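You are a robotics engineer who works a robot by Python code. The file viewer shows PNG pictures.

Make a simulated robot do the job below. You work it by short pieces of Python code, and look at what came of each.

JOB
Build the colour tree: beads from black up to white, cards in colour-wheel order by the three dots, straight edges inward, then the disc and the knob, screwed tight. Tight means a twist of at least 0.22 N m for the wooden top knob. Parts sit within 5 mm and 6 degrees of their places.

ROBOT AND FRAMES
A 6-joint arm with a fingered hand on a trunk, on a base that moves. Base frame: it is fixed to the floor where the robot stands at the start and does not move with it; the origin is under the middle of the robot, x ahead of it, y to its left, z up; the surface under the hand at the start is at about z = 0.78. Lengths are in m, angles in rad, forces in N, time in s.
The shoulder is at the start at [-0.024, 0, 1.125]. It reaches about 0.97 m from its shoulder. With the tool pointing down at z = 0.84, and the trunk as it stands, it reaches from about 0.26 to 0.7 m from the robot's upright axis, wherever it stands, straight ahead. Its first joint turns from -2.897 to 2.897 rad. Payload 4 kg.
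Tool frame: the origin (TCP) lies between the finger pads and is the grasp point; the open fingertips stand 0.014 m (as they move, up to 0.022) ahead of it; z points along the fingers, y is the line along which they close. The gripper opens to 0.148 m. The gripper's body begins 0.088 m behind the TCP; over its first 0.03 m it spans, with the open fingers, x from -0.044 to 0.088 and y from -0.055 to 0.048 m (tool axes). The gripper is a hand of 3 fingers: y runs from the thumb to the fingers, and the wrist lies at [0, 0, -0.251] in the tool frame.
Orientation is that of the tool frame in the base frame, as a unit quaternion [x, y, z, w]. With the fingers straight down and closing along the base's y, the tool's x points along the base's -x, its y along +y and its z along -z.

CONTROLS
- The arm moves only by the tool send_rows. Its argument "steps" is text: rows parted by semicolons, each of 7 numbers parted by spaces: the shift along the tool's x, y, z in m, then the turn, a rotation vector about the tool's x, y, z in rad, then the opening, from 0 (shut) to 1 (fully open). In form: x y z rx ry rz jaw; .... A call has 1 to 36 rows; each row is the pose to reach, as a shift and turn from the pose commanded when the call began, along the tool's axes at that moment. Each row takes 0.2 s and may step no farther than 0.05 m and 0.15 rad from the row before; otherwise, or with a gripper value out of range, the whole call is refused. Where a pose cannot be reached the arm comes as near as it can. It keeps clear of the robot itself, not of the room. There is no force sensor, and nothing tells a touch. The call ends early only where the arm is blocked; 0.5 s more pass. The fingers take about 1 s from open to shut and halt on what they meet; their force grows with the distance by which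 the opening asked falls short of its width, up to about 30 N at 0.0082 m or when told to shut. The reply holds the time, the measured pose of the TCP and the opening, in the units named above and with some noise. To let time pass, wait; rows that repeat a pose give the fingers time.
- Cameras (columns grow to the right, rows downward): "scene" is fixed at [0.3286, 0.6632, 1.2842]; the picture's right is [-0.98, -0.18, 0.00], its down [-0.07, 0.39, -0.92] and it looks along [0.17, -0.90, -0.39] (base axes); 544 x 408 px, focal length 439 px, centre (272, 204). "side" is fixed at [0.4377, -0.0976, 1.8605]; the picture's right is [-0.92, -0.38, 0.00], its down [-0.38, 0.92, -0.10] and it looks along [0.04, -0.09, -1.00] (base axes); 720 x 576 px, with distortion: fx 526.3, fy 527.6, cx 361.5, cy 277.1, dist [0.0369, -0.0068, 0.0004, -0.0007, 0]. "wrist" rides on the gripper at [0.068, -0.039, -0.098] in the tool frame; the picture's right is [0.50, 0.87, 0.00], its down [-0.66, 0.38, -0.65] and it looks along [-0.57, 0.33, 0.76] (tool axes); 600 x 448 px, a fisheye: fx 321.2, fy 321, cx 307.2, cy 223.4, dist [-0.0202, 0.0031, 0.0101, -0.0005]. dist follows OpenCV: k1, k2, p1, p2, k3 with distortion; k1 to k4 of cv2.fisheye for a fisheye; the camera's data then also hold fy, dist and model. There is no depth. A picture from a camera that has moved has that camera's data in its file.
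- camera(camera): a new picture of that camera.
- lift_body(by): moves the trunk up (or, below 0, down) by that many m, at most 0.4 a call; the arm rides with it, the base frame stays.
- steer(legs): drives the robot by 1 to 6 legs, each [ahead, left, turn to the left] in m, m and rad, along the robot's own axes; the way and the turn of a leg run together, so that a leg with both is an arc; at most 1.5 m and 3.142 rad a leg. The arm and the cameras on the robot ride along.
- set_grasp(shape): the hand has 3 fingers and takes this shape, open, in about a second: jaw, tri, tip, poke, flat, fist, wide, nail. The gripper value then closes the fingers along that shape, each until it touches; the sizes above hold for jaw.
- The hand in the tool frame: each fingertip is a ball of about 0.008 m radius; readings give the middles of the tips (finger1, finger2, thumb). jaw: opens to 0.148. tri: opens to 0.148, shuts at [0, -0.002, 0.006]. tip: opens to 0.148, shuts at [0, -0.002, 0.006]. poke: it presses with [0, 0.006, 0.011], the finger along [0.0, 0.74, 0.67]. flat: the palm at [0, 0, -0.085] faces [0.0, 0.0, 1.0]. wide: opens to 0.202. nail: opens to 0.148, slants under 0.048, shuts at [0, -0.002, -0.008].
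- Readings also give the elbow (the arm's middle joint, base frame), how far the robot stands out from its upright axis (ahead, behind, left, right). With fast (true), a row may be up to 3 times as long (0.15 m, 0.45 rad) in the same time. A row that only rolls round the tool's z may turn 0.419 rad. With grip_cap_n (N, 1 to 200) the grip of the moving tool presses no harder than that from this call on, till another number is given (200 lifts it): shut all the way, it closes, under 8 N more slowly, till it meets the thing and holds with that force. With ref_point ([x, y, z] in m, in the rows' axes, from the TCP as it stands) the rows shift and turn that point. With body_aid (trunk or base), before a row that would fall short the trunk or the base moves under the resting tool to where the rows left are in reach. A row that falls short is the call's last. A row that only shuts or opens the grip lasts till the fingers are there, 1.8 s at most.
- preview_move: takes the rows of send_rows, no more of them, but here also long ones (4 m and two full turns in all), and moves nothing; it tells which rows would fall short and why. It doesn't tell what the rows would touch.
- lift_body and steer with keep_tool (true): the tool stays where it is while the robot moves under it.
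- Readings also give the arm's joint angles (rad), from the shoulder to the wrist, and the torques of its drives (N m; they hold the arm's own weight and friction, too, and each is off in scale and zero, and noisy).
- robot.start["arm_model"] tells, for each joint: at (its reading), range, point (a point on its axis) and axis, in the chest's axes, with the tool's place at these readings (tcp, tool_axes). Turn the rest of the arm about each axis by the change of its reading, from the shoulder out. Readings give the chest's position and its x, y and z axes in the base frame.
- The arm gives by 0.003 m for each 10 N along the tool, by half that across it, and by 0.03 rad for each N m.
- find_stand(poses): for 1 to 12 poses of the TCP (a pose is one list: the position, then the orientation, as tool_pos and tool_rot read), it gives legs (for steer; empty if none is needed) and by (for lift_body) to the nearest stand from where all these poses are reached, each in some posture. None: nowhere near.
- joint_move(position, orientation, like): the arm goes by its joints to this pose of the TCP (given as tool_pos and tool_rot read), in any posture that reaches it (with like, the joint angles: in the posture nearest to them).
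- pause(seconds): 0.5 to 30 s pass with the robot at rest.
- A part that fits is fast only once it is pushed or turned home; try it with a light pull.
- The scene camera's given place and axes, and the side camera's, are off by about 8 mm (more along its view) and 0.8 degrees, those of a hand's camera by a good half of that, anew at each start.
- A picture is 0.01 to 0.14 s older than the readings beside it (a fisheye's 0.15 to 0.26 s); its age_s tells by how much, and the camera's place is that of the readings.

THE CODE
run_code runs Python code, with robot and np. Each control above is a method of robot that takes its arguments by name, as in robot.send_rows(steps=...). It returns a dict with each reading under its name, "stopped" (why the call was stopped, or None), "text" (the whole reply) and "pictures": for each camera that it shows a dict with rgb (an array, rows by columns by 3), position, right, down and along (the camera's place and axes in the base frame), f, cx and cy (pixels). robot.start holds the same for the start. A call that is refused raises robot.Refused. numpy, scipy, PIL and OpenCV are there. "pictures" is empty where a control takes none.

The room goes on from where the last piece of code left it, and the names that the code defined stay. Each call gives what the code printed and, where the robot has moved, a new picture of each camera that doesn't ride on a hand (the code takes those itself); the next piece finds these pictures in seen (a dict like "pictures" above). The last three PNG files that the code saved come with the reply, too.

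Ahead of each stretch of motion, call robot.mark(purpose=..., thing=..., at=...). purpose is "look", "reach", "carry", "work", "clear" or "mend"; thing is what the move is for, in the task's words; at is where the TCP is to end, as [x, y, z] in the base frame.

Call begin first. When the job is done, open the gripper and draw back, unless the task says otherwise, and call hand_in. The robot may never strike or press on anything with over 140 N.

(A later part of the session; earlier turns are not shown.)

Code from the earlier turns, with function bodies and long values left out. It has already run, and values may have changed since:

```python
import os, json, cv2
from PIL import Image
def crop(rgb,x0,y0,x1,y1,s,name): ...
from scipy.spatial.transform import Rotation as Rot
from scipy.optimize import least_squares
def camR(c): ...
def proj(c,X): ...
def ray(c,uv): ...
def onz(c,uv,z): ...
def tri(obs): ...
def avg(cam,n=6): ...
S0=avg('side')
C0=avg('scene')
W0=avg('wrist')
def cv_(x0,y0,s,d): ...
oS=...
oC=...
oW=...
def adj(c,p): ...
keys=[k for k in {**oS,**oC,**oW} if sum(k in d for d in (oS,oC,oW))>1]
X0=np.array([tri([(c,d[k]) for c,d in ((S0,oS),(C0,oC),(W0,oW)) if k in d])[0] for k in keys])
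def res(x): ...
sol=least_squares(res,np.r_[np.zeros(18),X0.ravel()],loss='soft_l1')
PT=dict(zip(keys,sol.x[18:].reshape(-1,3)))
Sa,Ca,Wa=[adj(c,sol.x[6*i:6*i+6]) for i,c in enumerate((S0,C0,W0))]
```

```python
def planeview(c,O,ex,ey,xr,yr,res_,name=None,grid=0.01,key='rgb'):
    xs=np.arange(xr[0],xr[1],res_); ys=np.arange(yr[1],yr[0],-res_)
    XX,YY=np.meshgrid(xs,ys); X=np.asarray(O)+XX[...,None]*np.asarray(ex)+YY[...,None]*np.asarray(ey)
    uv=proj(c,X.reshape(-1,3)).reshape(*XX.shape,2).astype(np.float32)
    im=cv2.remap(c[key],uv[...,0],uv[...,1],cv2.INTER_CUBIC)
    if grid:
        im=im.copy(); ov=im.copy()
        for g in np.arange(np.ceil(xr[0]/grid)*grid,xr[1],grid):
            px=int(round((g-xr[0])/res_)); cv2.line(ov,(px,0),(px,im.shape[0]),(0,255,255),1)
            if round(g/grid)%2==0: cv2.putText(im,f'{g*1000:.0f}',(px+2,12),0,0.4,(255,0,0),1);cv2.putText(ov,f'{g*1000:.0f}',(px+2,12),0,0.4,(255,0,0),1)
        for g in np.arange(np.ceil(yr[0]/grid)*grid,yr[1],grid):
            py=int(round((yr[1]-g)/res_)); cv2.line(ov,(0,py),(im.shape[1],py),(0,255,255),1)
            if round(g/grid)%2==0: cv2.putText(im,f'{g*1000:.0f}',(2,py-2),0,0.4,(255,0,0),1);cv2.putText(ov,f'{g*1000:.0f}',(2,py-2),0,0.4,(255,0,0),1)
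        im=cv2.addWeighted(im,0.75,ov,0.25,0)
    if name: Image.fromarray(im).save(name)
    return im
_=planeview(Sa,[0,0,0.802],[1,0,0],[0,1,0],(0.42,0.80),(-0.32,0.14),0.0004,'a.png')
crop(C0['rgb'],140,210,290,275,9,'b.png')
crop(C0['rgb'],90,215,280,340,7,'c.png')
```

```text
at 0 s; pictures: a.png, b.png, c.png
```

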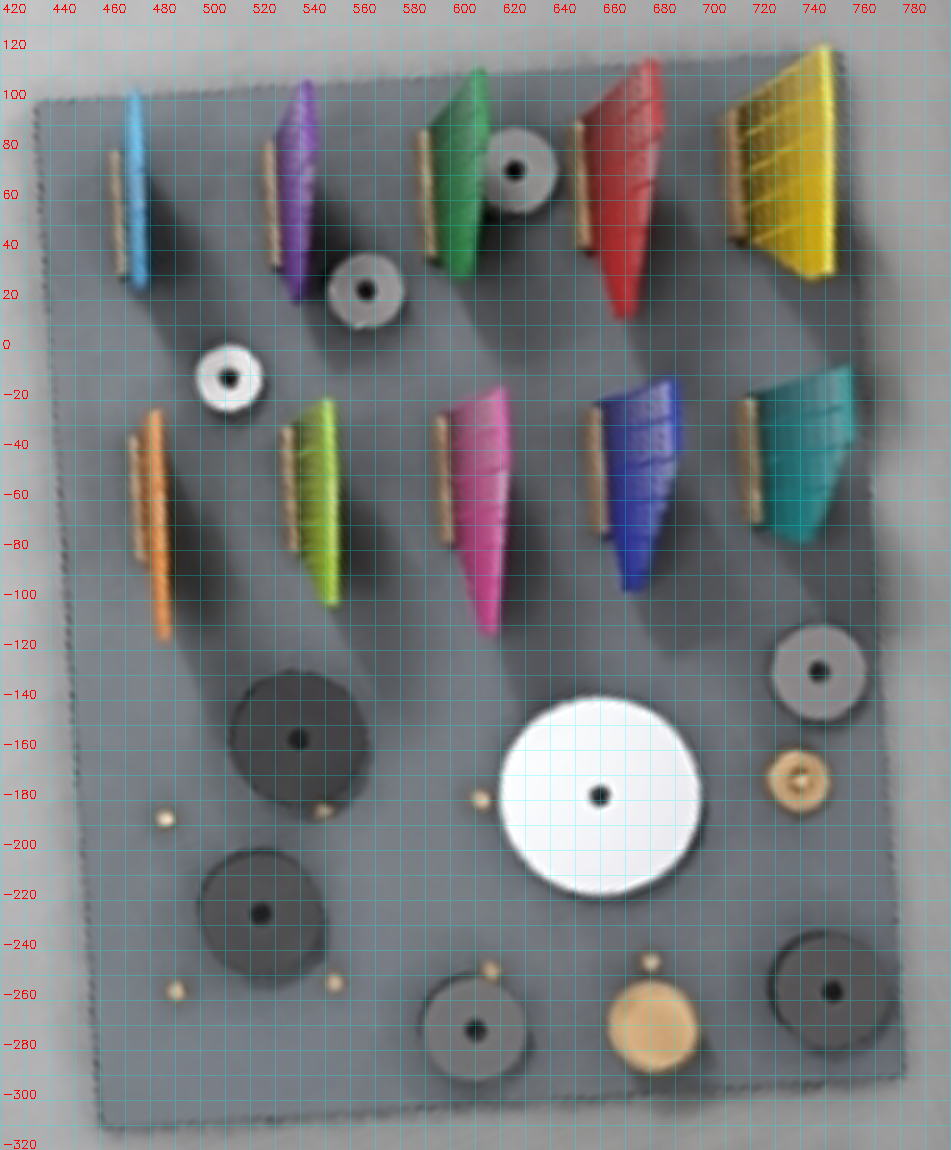

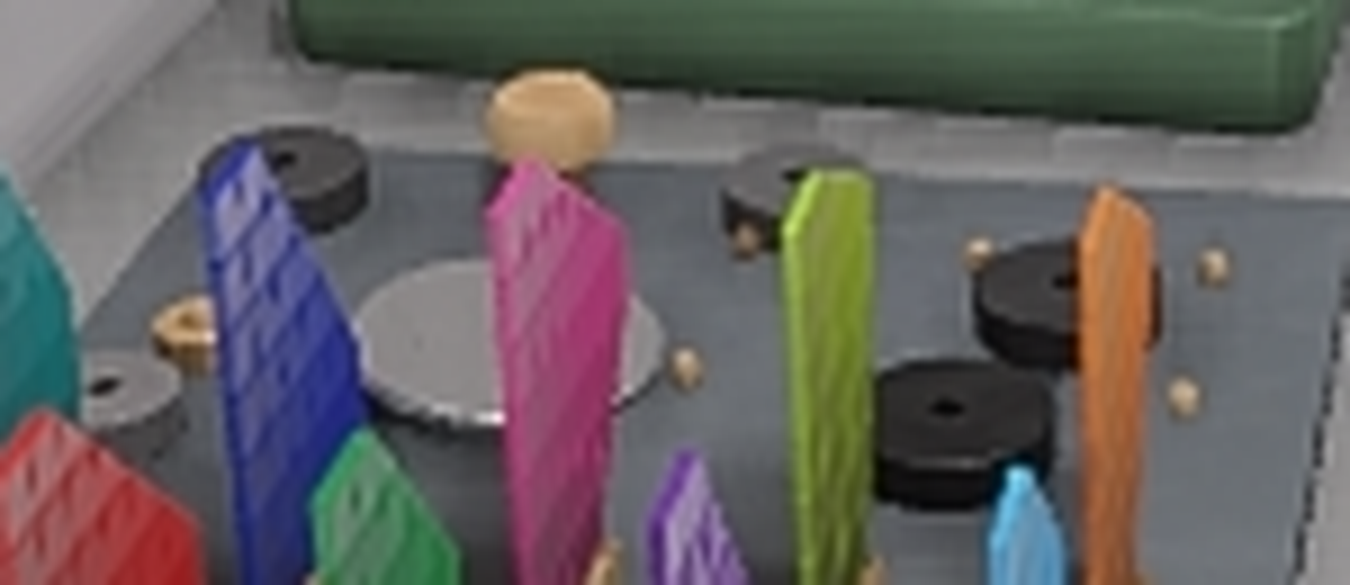

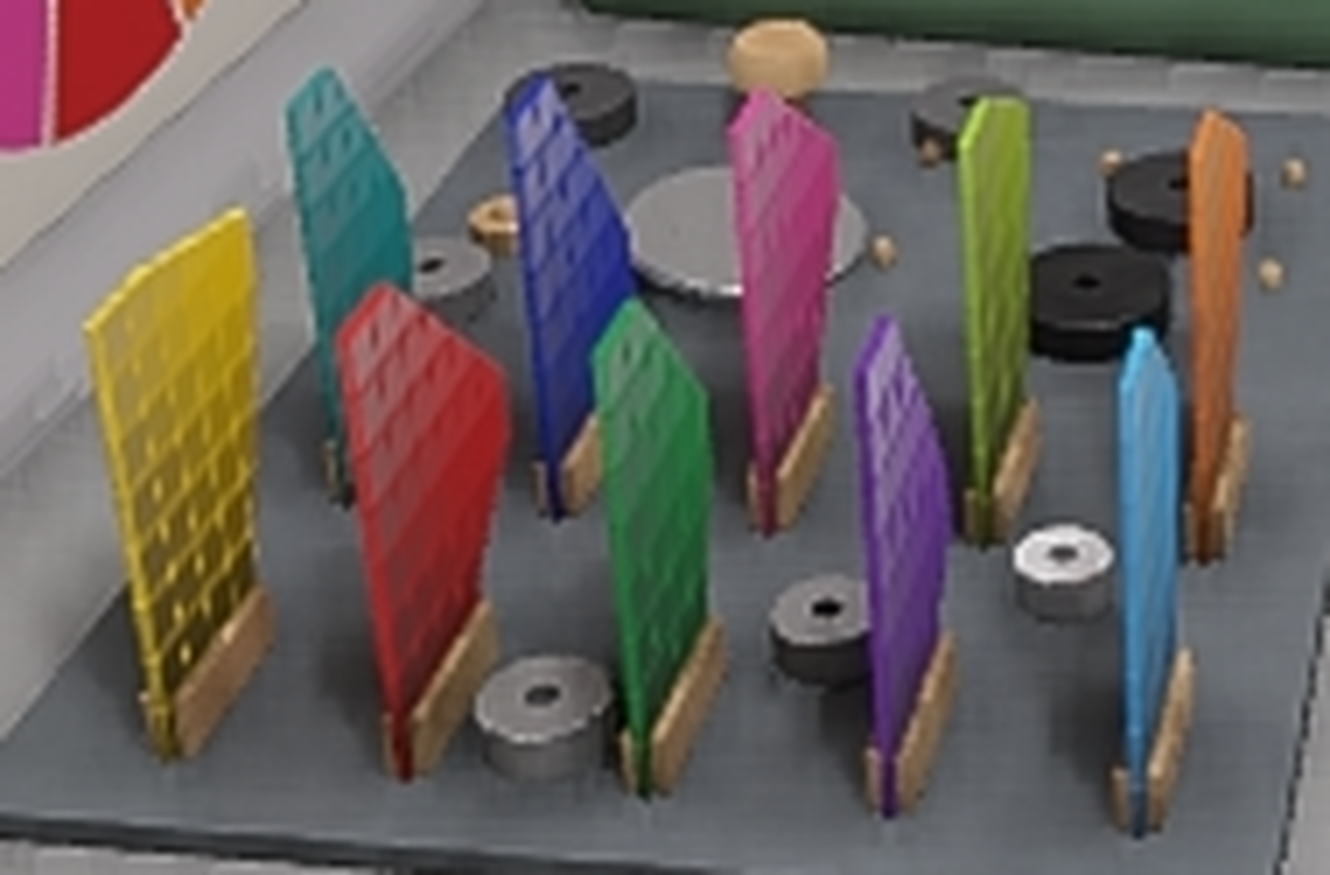

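```python
crop(C0['rgb'],340,0,450,150,7,'a.png')
crop(S0['rgb'],480,110,660,270,6,'b.png')
# tray frame
ux=(PT['A']-PT['B']); ux[2]=0; ux/=np.linalg.norm(ux); uy=PT['C']-PT['B']; uy[2]=0; uy/=np.linalg.norm(uy)
print(np.degrees(np.arctan2(ux[1],ux[0])),np.degrees(np.arctan2(-uy[0],uy[1])))
tp=np.array(robot.start['tool_pos']); tR=Rot.from_quat(robot.start['tool_rot']).as_matrix()
for t in robot.start['fingertips']:
    X=tp+tR@np.array(t); print(X,proj(Ca,X),proj(Sa,X),proj(Wa,X),proj(W0,X))
th=np.radians(3.7); uy=np.array([-np.sin(th),np.cos(th),0]); ux=np.array([np.cos(th),np.sin(th),0])
_=planeview(Wa,[0.4765,-0.033,0.7866],uy,[0,0,1],(-0.11,0.14),(-0.01,0.15),0.00025,'c.png')
```

```text
3.5848180677308363 3.7671471262098435
[ 0.1629 -0.3343  1.0359] [[426.3174 138.0522]] [[588.7161 250.1   ]] [[487.372  122.0765]] [[490.0695 119.9528]]
[ 0.3052 -0.3337  1.0359] [[361.0686 135.278 ]] [[501.5871 216.5491]] [[305.3472 313.3064]] [[305.9495 314.3843]]
[ 0.234  -0.4569  1.0363] [[389.8793 124.1712]] [[572.5334 160.9289]] [[121.9986 123.4189]] [[120.0041 121.847 ]]
at 0 s; pictures: a.png, b.png, c.png
```

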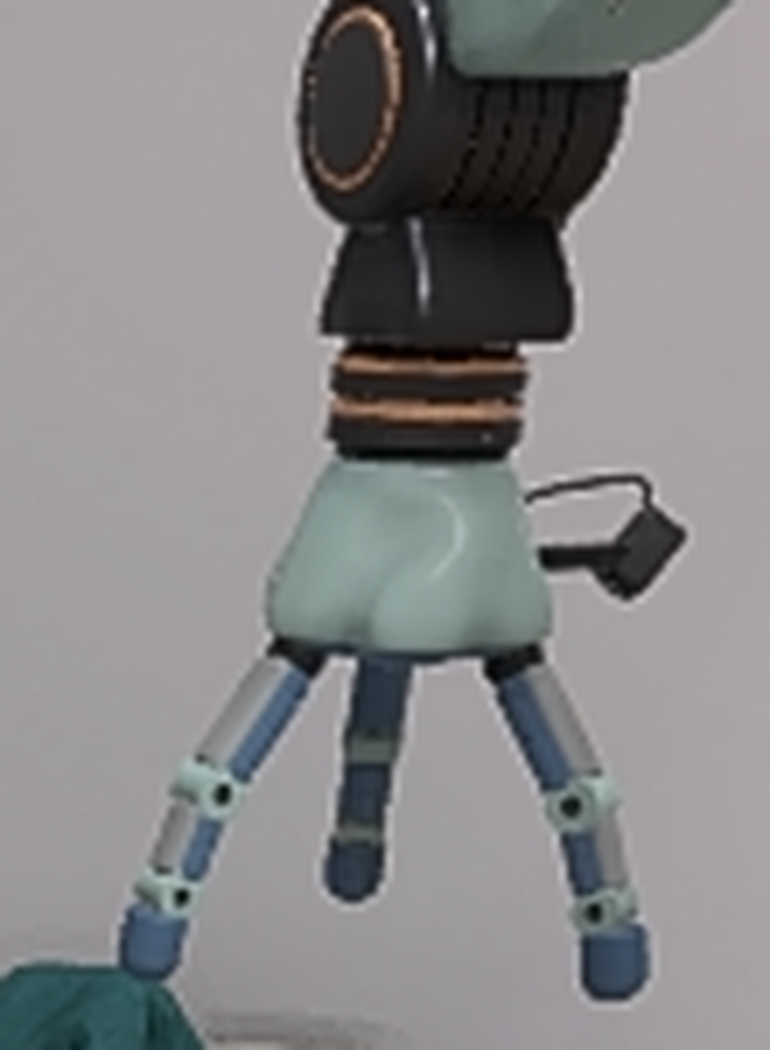

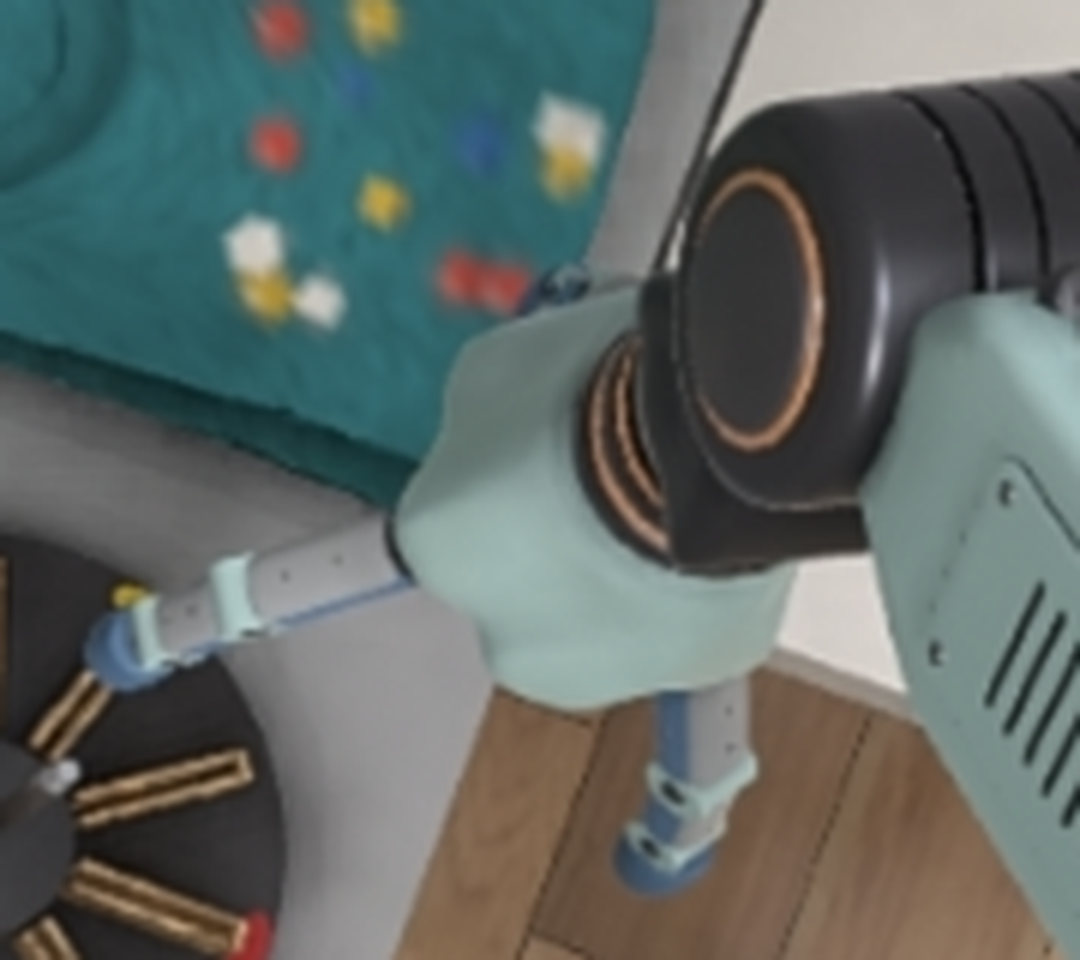

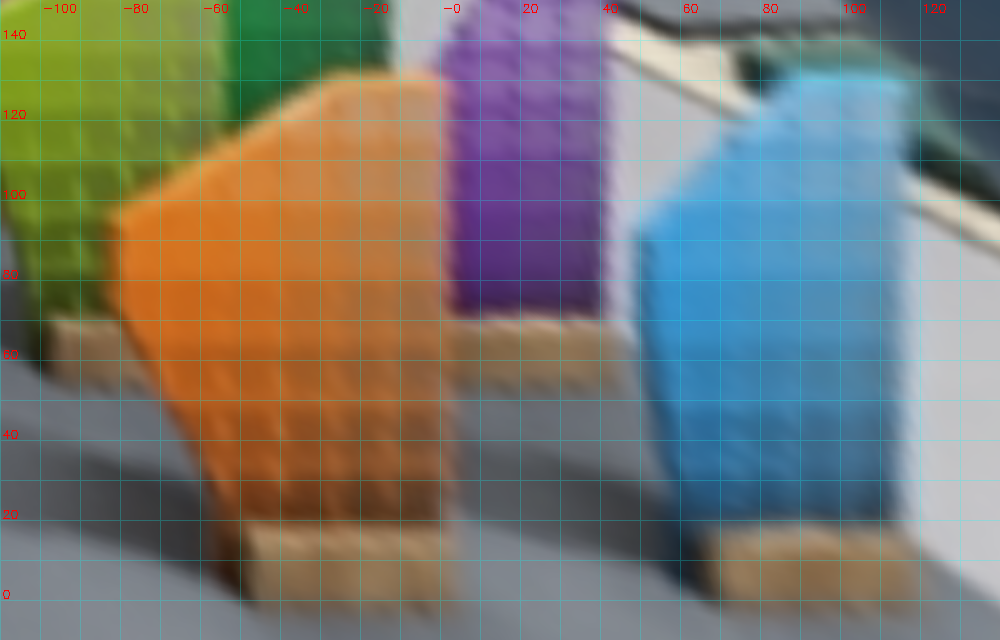

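```python
def Rdown(yaw):  # yaw 0 = start orientation (tool y along +y)
    return Rot.from_euler('z',yaw).as_matrix()@np.diag([-1.,1,-1])
def pose7(p,R): return list(map(float,p))+list(map(float,Rot.from_matrix(R).as_quat()))
ps=[[0.7534,-0.257,0.80],[0.748,-0.129,0.80],[0.716,0.08,0.90],[0.716,0.08,0.98],[0.2925,-0.32,1.0],[0.2925,-0.32,0.82],[0.24,-0.29,0.9],[0.626,0.15,0.80]]
for p in ps:
    r=robot.find_stand(poses=[pose7(p,Rdown(0))]); print(p,r['text'])
r=robot.find_stand(poses=[pose7(p,Rdown(0)) for p in ps]); print(r['text'])
# wall / table edges
print(onz(Sa,[[105,437],[290,0],[435,572],[562,225]],0.78))
```

```text
[0.7534, -0.257, 0.8] legs: [[0.15, -0.225, 0.0]]
by: -0.2
[0.748, -0.129, 0.8] legs: [[0.15, -0.075, 0.0]]
by: -0.2
[0.716, 0.08, 0.9] legs: [[0.15, -0.075, 0.0]]
by: -0.2
[0.716, 0.08, 0.98] legs: [[0.15, -0.075, 0.0]]
by: -0.2
[0.2925, -0.32, 1.0] legs: []
by: 0.0
[0.2925, -0.32, 0.82] legs: []
by: 0.0
[0.24, -0.29, 0.9] legs: []
by: 0.0
[0.626, 0.15, 0.8] legs: [[0.15, -0.075, 0.0]]
by: -0.2
legs: None
by: None
[[ 0.831   0.2931  0.78  ]
 [ 0.8429 -0.6751  0.78  ]
 [ 0.1402  0.285   0.78  ]
 [ 0.1427 -0.4379  0.78  ]]
at 0 s; pictures: scene, side
```

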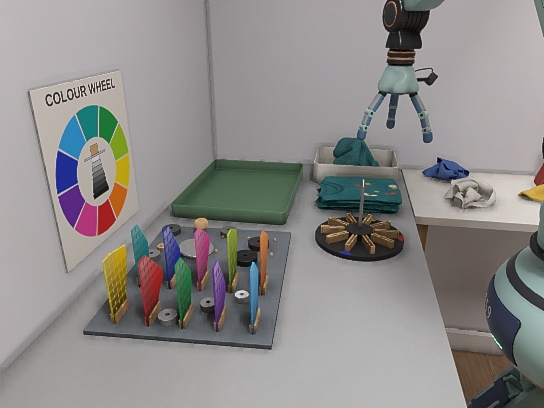

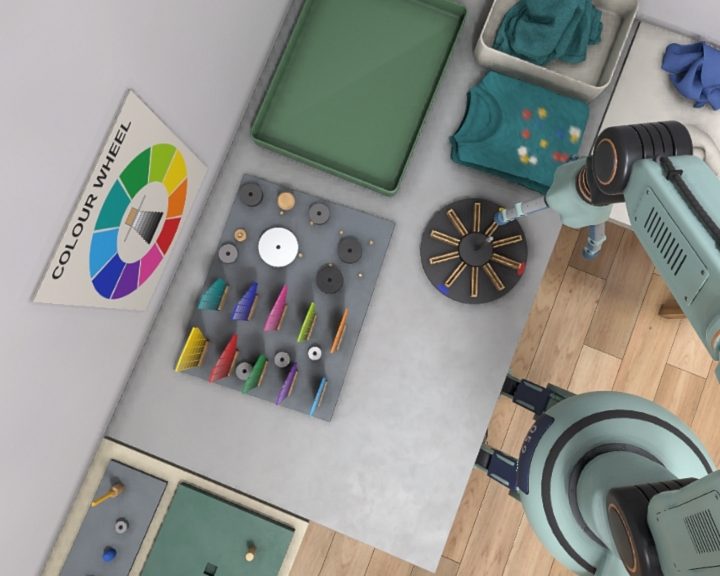

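```python
cmdp=np.array([0.2341,-0.3747,1.0423]); cmdR=Rot.from_quat([0,1,0,0]).as_matrix()
def row(p,R,j,p0=None,R0=None):
    p0=cmdp if p0 is None else p0; R0=cmdR if R0 is None else R0
    d=R0.T@(np.asarray(p)-p0); rv=Rot.from_matrix(R0.T@R).as_rotvec()
    return ' '.join(f'{v:.5f}' for v in [*d,*rv,j])
for p in ps[:4]+ps[-1:]+[[0.66,-0.179,0.80],[0.61,-0.272,0.80],[0.677,-0.268,0.81]]:
    r=robot.preview_move(steps=row(p,Rdown(0),1)); print(p,r['text'])
crop(S0['rgb'],440,330,720,576,4,'a.png')
crop(C0['rgb'],420,0,544,408,3,'b.png')
crop(W0['rgb'],360,0,600,240,4,'c.png')
```

```text
[0.7534, -0.257, 0.8] would fall short: row 1 (row 1: the arm is stretched; short by 0.124 m and 0.0 rad; no clear posture reaches the last pose from here; it does with the base 0.2 m ahead and 0.0 to the left; with body_aid the robot looks for a place from which the rows are in reach)
fingertips at the last pose, as now bent (base frame): [[0.681, -0.215, 0.794], [0.823, -0.215, 0.794], [0.752, -0.338, 0.794]]
[0.748, -0.129, 0.8] would fall short: row 1 (row 1: the arm is stretched; short by 0.08 m and 0.0 rad; no clear posture reaches the last pose from here; it does with the base 0.2 m ahead and 0.0 to the left; it does with the tool turned by [0.0, -0.524, 0.0] rad about the base axes; with body_aid the robot looks for a place from which the rows are in reach)
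fingertips at the last pose, as now bent (base frame): [[0.676, -0.087, 0.794], [0.818, -0.087, 0.794], [0.747, -0.21, 0.794]]
[0.716, 0.08, 0.9] would fall short: row 1 (row 1: the arm is stretched; short by 0.027 m and 0.0 rad; no clear posture reaches the last pose from here; it does with the base 0.1 m ahead and 0.0 to the left; it does with the tool turned by [0.367, -0.367, 0.0] rad about the base axes; with body_aid the robot looks for a place from which the rows are in reach)
fingertips at the last pose, as now bent (base frame): [[0.644, 0.122, 0.894], [0.786, 0.122, 0.894], [0.715, -0.001, 0.894]]
[0.716, 0.08, 0.98] would fall short: row 1 (row 1: the arm is stretched; short by 0.037 m and 0.0 rad; no clear posture reaches the last pose from here; it does with the base 0.1 m ahead and 0.0 to the left; it does with the tool turned by [0.367, -0.367, 0.0] rad about the base axes; with body_aid the robot looks for a place from which the rows are in reach)
fingertips at the last pose, as now bent (base frame): [[0.644, 0.122, 0.974], [0.786, 0.122, 0.974], [0.715, -0.001, 0.974]]
[0.626, 0.15, 0.8] every row is in reach
fingertips at the last pose, as now bent (base frame): [[0.554, 0.192, 0.794], [0.696, 0.192, 0.794], [0.625, 0.069, 0.794]]
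[0.66, -0.179, 0.8] every row is in reach
fingertips at the last pose, as now bent (base frame): [[0.588, -0.137, 0.794], [0.73, -0.137, 0.794], [0.659, -0.26, 0.794]]
[0.61, -0.272, 0.8] every row is in reach
fingertips at the last pose, as now bent (base frame): [[0.538, -0.23, 0.794], [0.68, -0.23, 0.794], [0.609, -0.353, 0.794]]
[0.677, -0.268, 0.81] would fall short: row 1 (row 1: the arm is stretched; short by 0.037 m and 0.0 rad; no clear posture reaches the last pose from here; it does with the base 0.1 m ahead and 0.0 to the left; it does with the tool turned by [0.0, -0.524, 0.0] rad about the base axes; with body_aid the robot looks for a place from which the rows are in reach)
fingertips at the last pose, as now bent (base frame): [[0.605, -0.226, 0.804], [0.747, -0.226, 0.804], [0.676, -0.349, 0.804]]
at 0 s; pictures: scene, side, a.png, b.png, c.png
```

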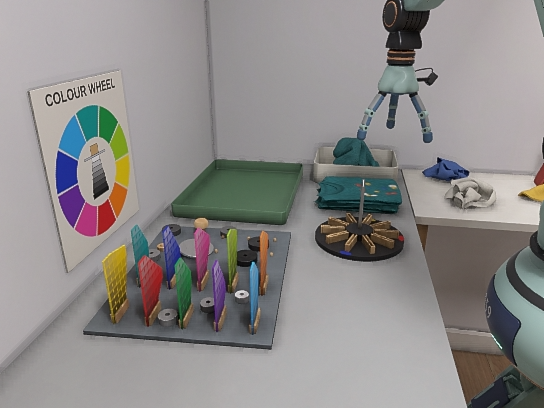

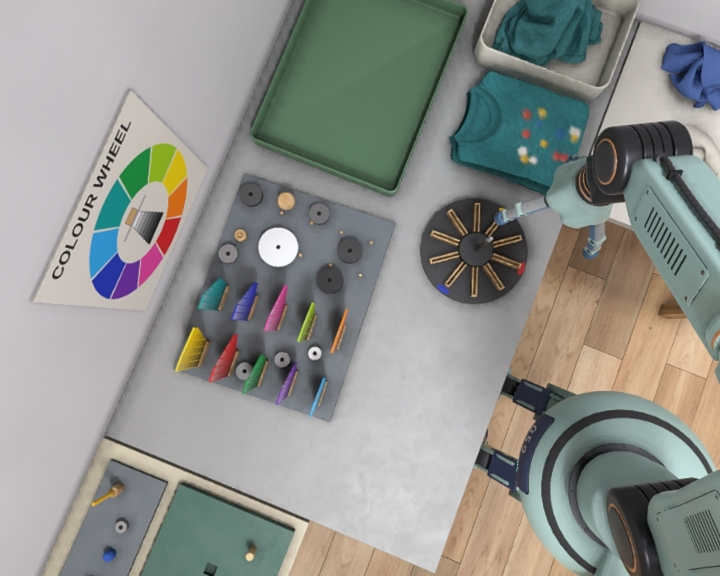

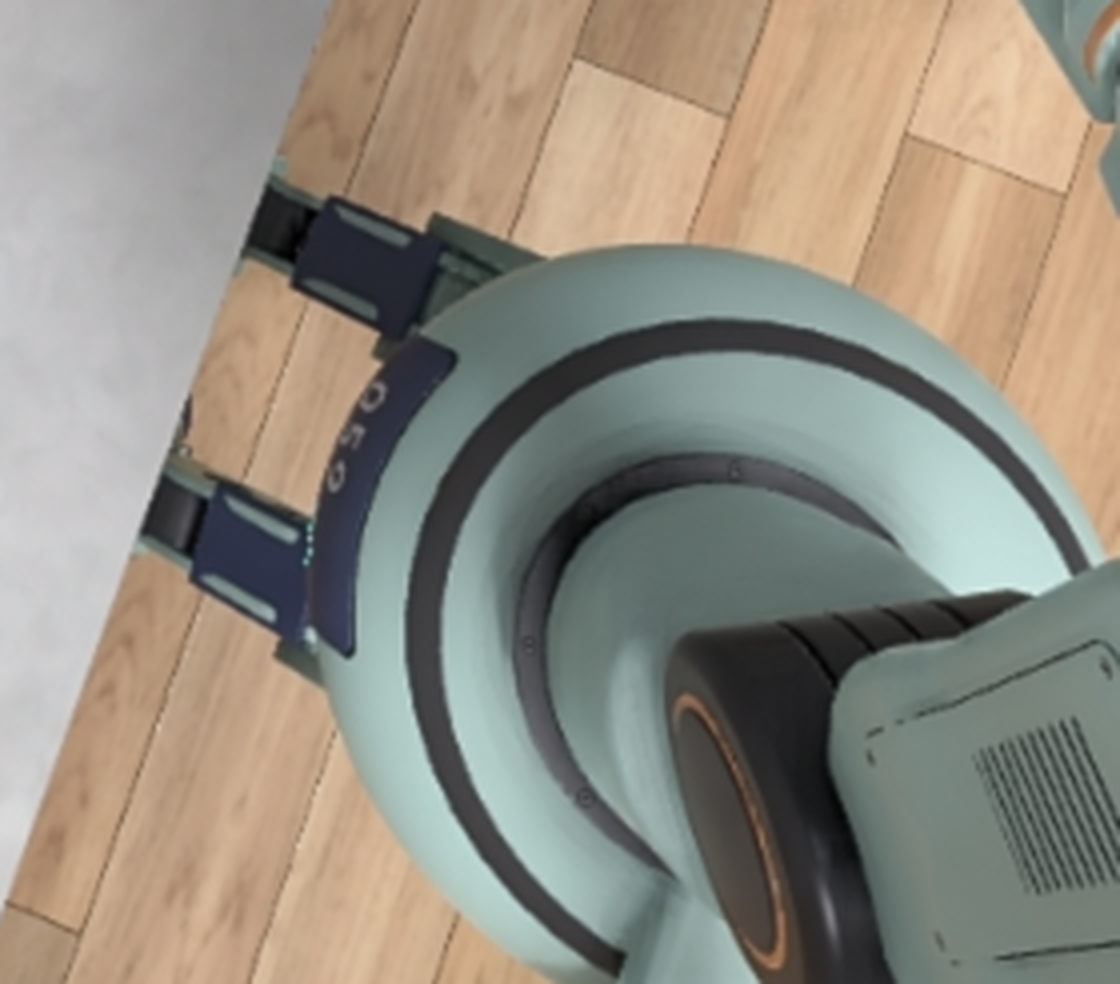

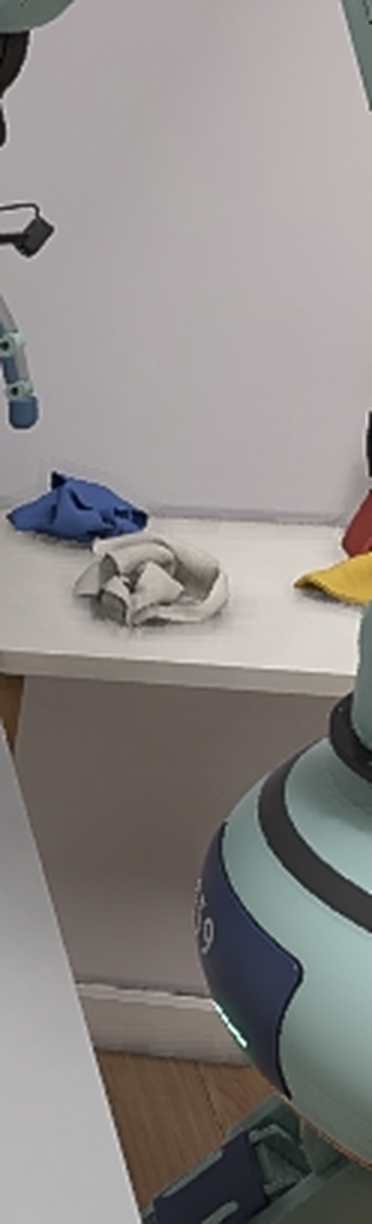

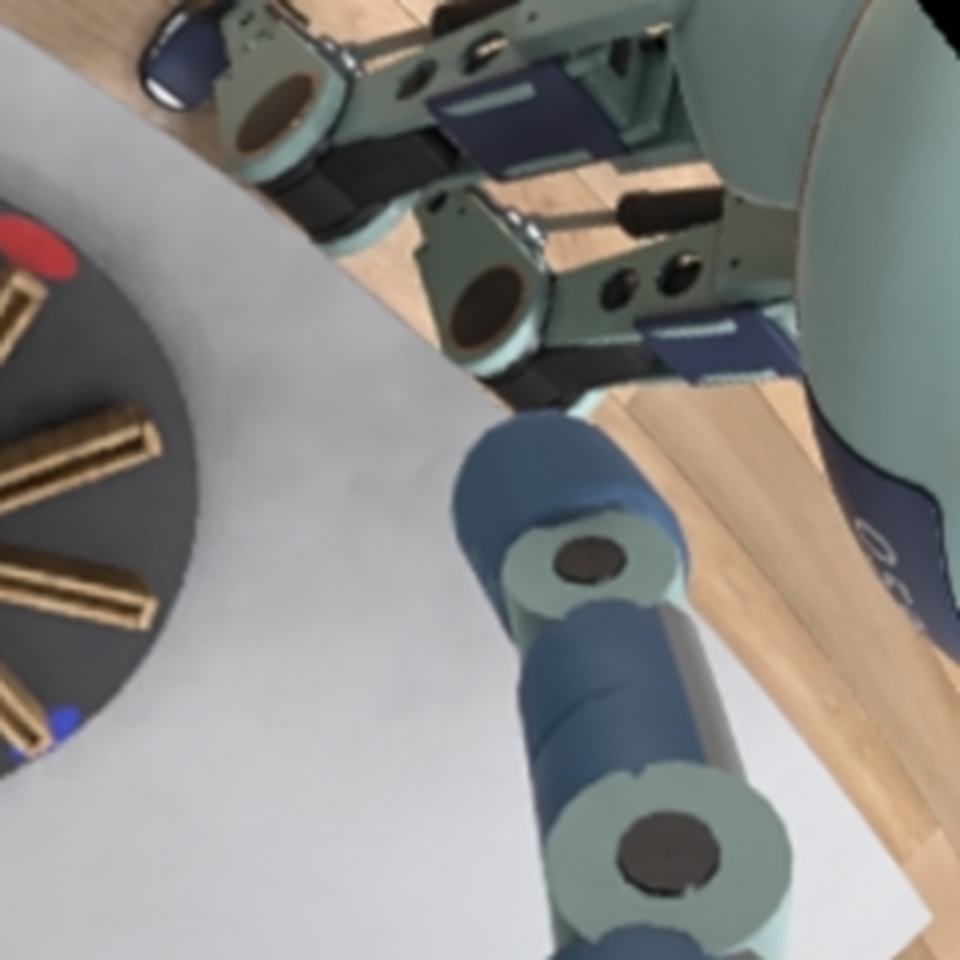

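```python
sc=np.array([(270,772),(230,815),(205,865),(196,920),(203,975),(222,1025),(255,1085),(290,1120),(330,1150),(370,1168)])/3+[420-.5,-.5]
sd=np.array([(660,243),(560,255),(480,290),(420,335),(350,410),(320,490),(308,580),(320,670),(370,790),(450,900),(540,980),(800,262),(900,305),(1000,385),(1080,510)])/4+[440-.5,330-.5]
sw=np.array([(862,0),(820,100),(801,200),(800,300),(810,400),(850,520),(900,600),(950,660)])/4+[360-.5,-.5]
CH=np.array(robot.start['chest axes']).T
def res(x):
    c=x[:3]; M=np.diag(1/np.array([x[3],x[3],x[4]]))@CH.T; r=[]
    for cam,pts in ((Ca,sc),(Sa,sd),(Wa,sw)):
        d=ray(cam,pts)@M.T; d/=np.linalg.norm(d,axis=1)[:,None]; o=M@(cam['position']-c)
        r.append((np.linalg.norm(np.cross(d,o),axis=1)-1)*x[3])
    return np.concatenate(r)
s=least_squares(res,[-0.06,0,0.88,0.16,0.14]); print(s.x,s.fun)
print(onz(Sa,np.array([(332,0),(240,260),(140,545),(10,900)])/4+[440-.5,330-.5],0.78))
print(onz(Wa,np.array([(0,27),(240,185),(510,410),(930,915)])/4+[360-.5,-.5],0.78))
print(onz(Ca,np.array([(0,720),(80,1000),(140,1210)])/3+[420-.5,-.5],0.78))
# legs
print(tri([(Sa,np.array([330,197])/4+[440-.5,330-.5]),(Wa,np.array([428,103])/4+[360-.5,-.5])]))
print(tri([(Sa,np.array([440,238])/4+[440-.5,330-.5]),(Wa,np.array([555,60])/4+[360-.5,-.5])]))
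```

```text
[-0.0915  0.0004  0.8376  0.1701  0.1277] [-0.0003 -0.0004 -0.0001  0.0005  0.0011  0.0016  0.0049  0.0038  0.0017 -0.0034 -0.0006 -0.0004 -0.0016 -0.0023  0.0014  0.0004  0.0004 -0.0008 -0.0029
 -0.002   0.0007  0.0015  0.0028  0.0021 -0.0021  0.0001 -0.0007 -0.0018 -0.0029 -0.0015 -0.0007 -0.0005  0.0021]
[[ 0.1431 -0.2093  0.78  ]
 [ 0.141  -0.0722  0.78  ]
 [ 0.1388  0.0739  0.78  ]
 [ 0.1391  0.2506  0.78  ]]
[[ 0.1446 -0.3612  0.78  ]
 [ 0.1427 -0.28    0.78  ]
 [ 0.141  -0.1602  0.78  ]
 [ 0.1417  0.2797  0.78  ]]
[[ 0.1441 -0.3416  0.78  ]
 [ 0.1414  0.0086  0.78  ]
 [ 0.1402  0.1606  0.78  ]]
(array([ 0.025 , -0.1233,  0.5041]), [array([0.11, 0.07]), array([-0.11,  0.07])])
(array([-0.0185, -0.1238,  0.5849]), [array([0.56, 0.26]), array([-0.51,  0.41])])
at 0 s; pictures: none, as the robot has not moved
```

```python
def onplane(c,uv,O,n):
    d=ray(c,uv); t=((np.asarray(O)-c['position'])@n)/(d@n); return c['position']+d*t[:,None]
for nm,ang,pts in (('f2',150,[(297,655),(205,787),(168,890),(150,948),(147,978),(268,600),(275,635)]),('f1',30,[(513,660),(583,800),(605,908),(615,966),(615,998),(552,610),(545,645)])):
    e=tR@np.array([np.cos(np.radians(ang)),np.sin(np.radians(ang)),0]); n=np.cross(e,tR[:,2])
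    X=onplane(Ca,np.array(pts)/7+[340-.5,-.5],tp,n); print(nm,np.c_[(X-tp)@e,(X-tp)@tR[:,2]])
# card outlines from the scene camera, crop (90,215,7)
hold={'orange':(0,0),'lime':(1,0),'pink':(2,0),'blue':(3,0),'teal':(4,0),'sky':(0,1),'purple':(1,1),'green':(2,1),'red':(3,1),'yellow':(4,1)}
bot={'orange':(1206,562),'lime':(984,547),'pink':(768,534),'blue':(556,519),'teal':(345,505),'sky':(1138,835),'purple':(889,816),'green':(645,797),'red':(404,779),'yellow':(168,760)}
top={'orange':(1195,140),'lime':(964,135),'pink':(733,127),'blue':(509,116),'teal':(290,105),'sky':(1124,368),'purple':(860,360),'green':(598,350),'red':(342,338),'yellow':(92,326)}
CB={}
for k in bot:
    X=onz(Ca,np.array(bot[k])/7+[90-.5,215-.5],0.7866)[0]; CB[k]=X
    Y=onplane(Ca,np.array(top[k])/7+[90-.5,215-.5],X,uy)[0]
    print(k,X,Y,(X-PT['B'])@ux,(X-PT['B'])@uy)
```

```text
f2 [[ 0.0376 -0.0853]
 [ 0.0671 -0.0455]
 [ 0.0775 -0.0131]
 [ 0.0824  0.0056]
 [ 0.0826  0.0155]
 [ 0.0501 -0.1029]
 [ 0.0464 -0.092 ]]
f1 [[ 0.0386 -0.0857]
 [ 0.0669 -0.0456]
 [ 0.0786 -0.0131]
 [ 0.0843  0.0046]
 [ 0.0858  0.0147]
 [ 0.0491 -0.102 ]
 [ 0.0483 -0.0913]]
orange [ 0.4769 -0.0359  0.7866] [ 0.4785 -0.0358  0.9182] 0.03407814853891646 0.27545137351595717
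lime [ 0.5396 -0.0318  0.7866] [ 0.5399 -0.0318  0.9161] 0.09689170363773533 0.2754319144594713
pink [ 0.6013 -0.0271  0.7866] [ 0.6021 -0.027   0.9152] 0.15875226093744066 0.27617519452718275
blue [ 0.6631 -0.0234  0.7866] [ 0.6637 -0.0234  0.9148] 0.2206649373036111 0.27583644033135485
teal [ 0.7254 -0.0193  0.7866] [ 0.7248 -0.0193  0.9146] 0.28308731089835504 0.27594508812498647
sky [0.4704 0.0788 0.7866] [0.4711 0.0788 0.9188] 0.034985236812048154 0.39025128829638467
purple [0.5323 0.0828 0.7866] [0.5323 0.0828 0.9167] 0.09700683686608967 0.3903246312863505
green [0.5941 0.0868 0.7866] [0.5944 0.0868 0.9151] 0.15888427048498144 0.3902571912077224
red [0.656  0.091  0.7866] [0.6561 0.091  0.9142] 0.22096681606062327 0.3904742039812917
yellow [0.7179 0.0947 0.7866] [0.7178 0.0947 0.9131] 0.28301997706248844 0.3901756537319517
at 0 s; pictures: none, as the robot has not moved
```

```python
TB=PT['B'].copy(); TB[2]=0.7866
def T2B(u,v,h=0): return TB+ux*u+uy*v+np.array([0,0,h])
def B2T(X): d=np.asarray(X)-TB; return np.array([d@ux,d@uy,d[2]])
CO={k:T2B(0.035+0.062*i,(0.2758,0.3903)[j]) for k,(i,j) in hold.items()}
for nm,cam in (('a.png',Wa),('b.png',Ca)):
    rows=[]
    for j in (0,1):
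        rows.append(np.hstack([planeview(cam,CO[k]-0.0015*ux,uy,[0,0,1],(-0.1,0.02),(-0.005,0.145),0.0004) for k in hold if hold[k][1]==j]))
    Image.fromarray(np.vstack(rows)).save(nm)
ws=[robot.camera(camera='wrist')['pictures']['wrist']['rgb'] for _ in range(4)]
print([w.mean().round(1) for w in ws],[np.abs(ws[0].astype(int)-w).mean().round(2) for w in ws])
for k in ('b1','b2','b3','b4','b5','b6','b7','b8'): print(k,B2T(PT[k]))
```

```text
[np.float64(121.8), np.float64(112.6), np.float64(109.7), np.float64(123.5)] [np.float64(0.0), np.float64(9.19), np.float64(12.03), np.float64(1.8)]
b1 [0.0886 0.1517 0.0155]
b2 [0.0698 0.0833 0.0153]
b3 [0.2957 0.0369 0.0156]
b4 [0.1521 0.0308 0.0156]
b5 [0.2983 0.1648 0.0154]
b6 [0.1897 0.3733 0.0155]
b7 [0.1277 0.3287 0.0153]
b8 [0.0702 0.2976 0.0154]
at 0 s; pictures: a.png, b.png
```

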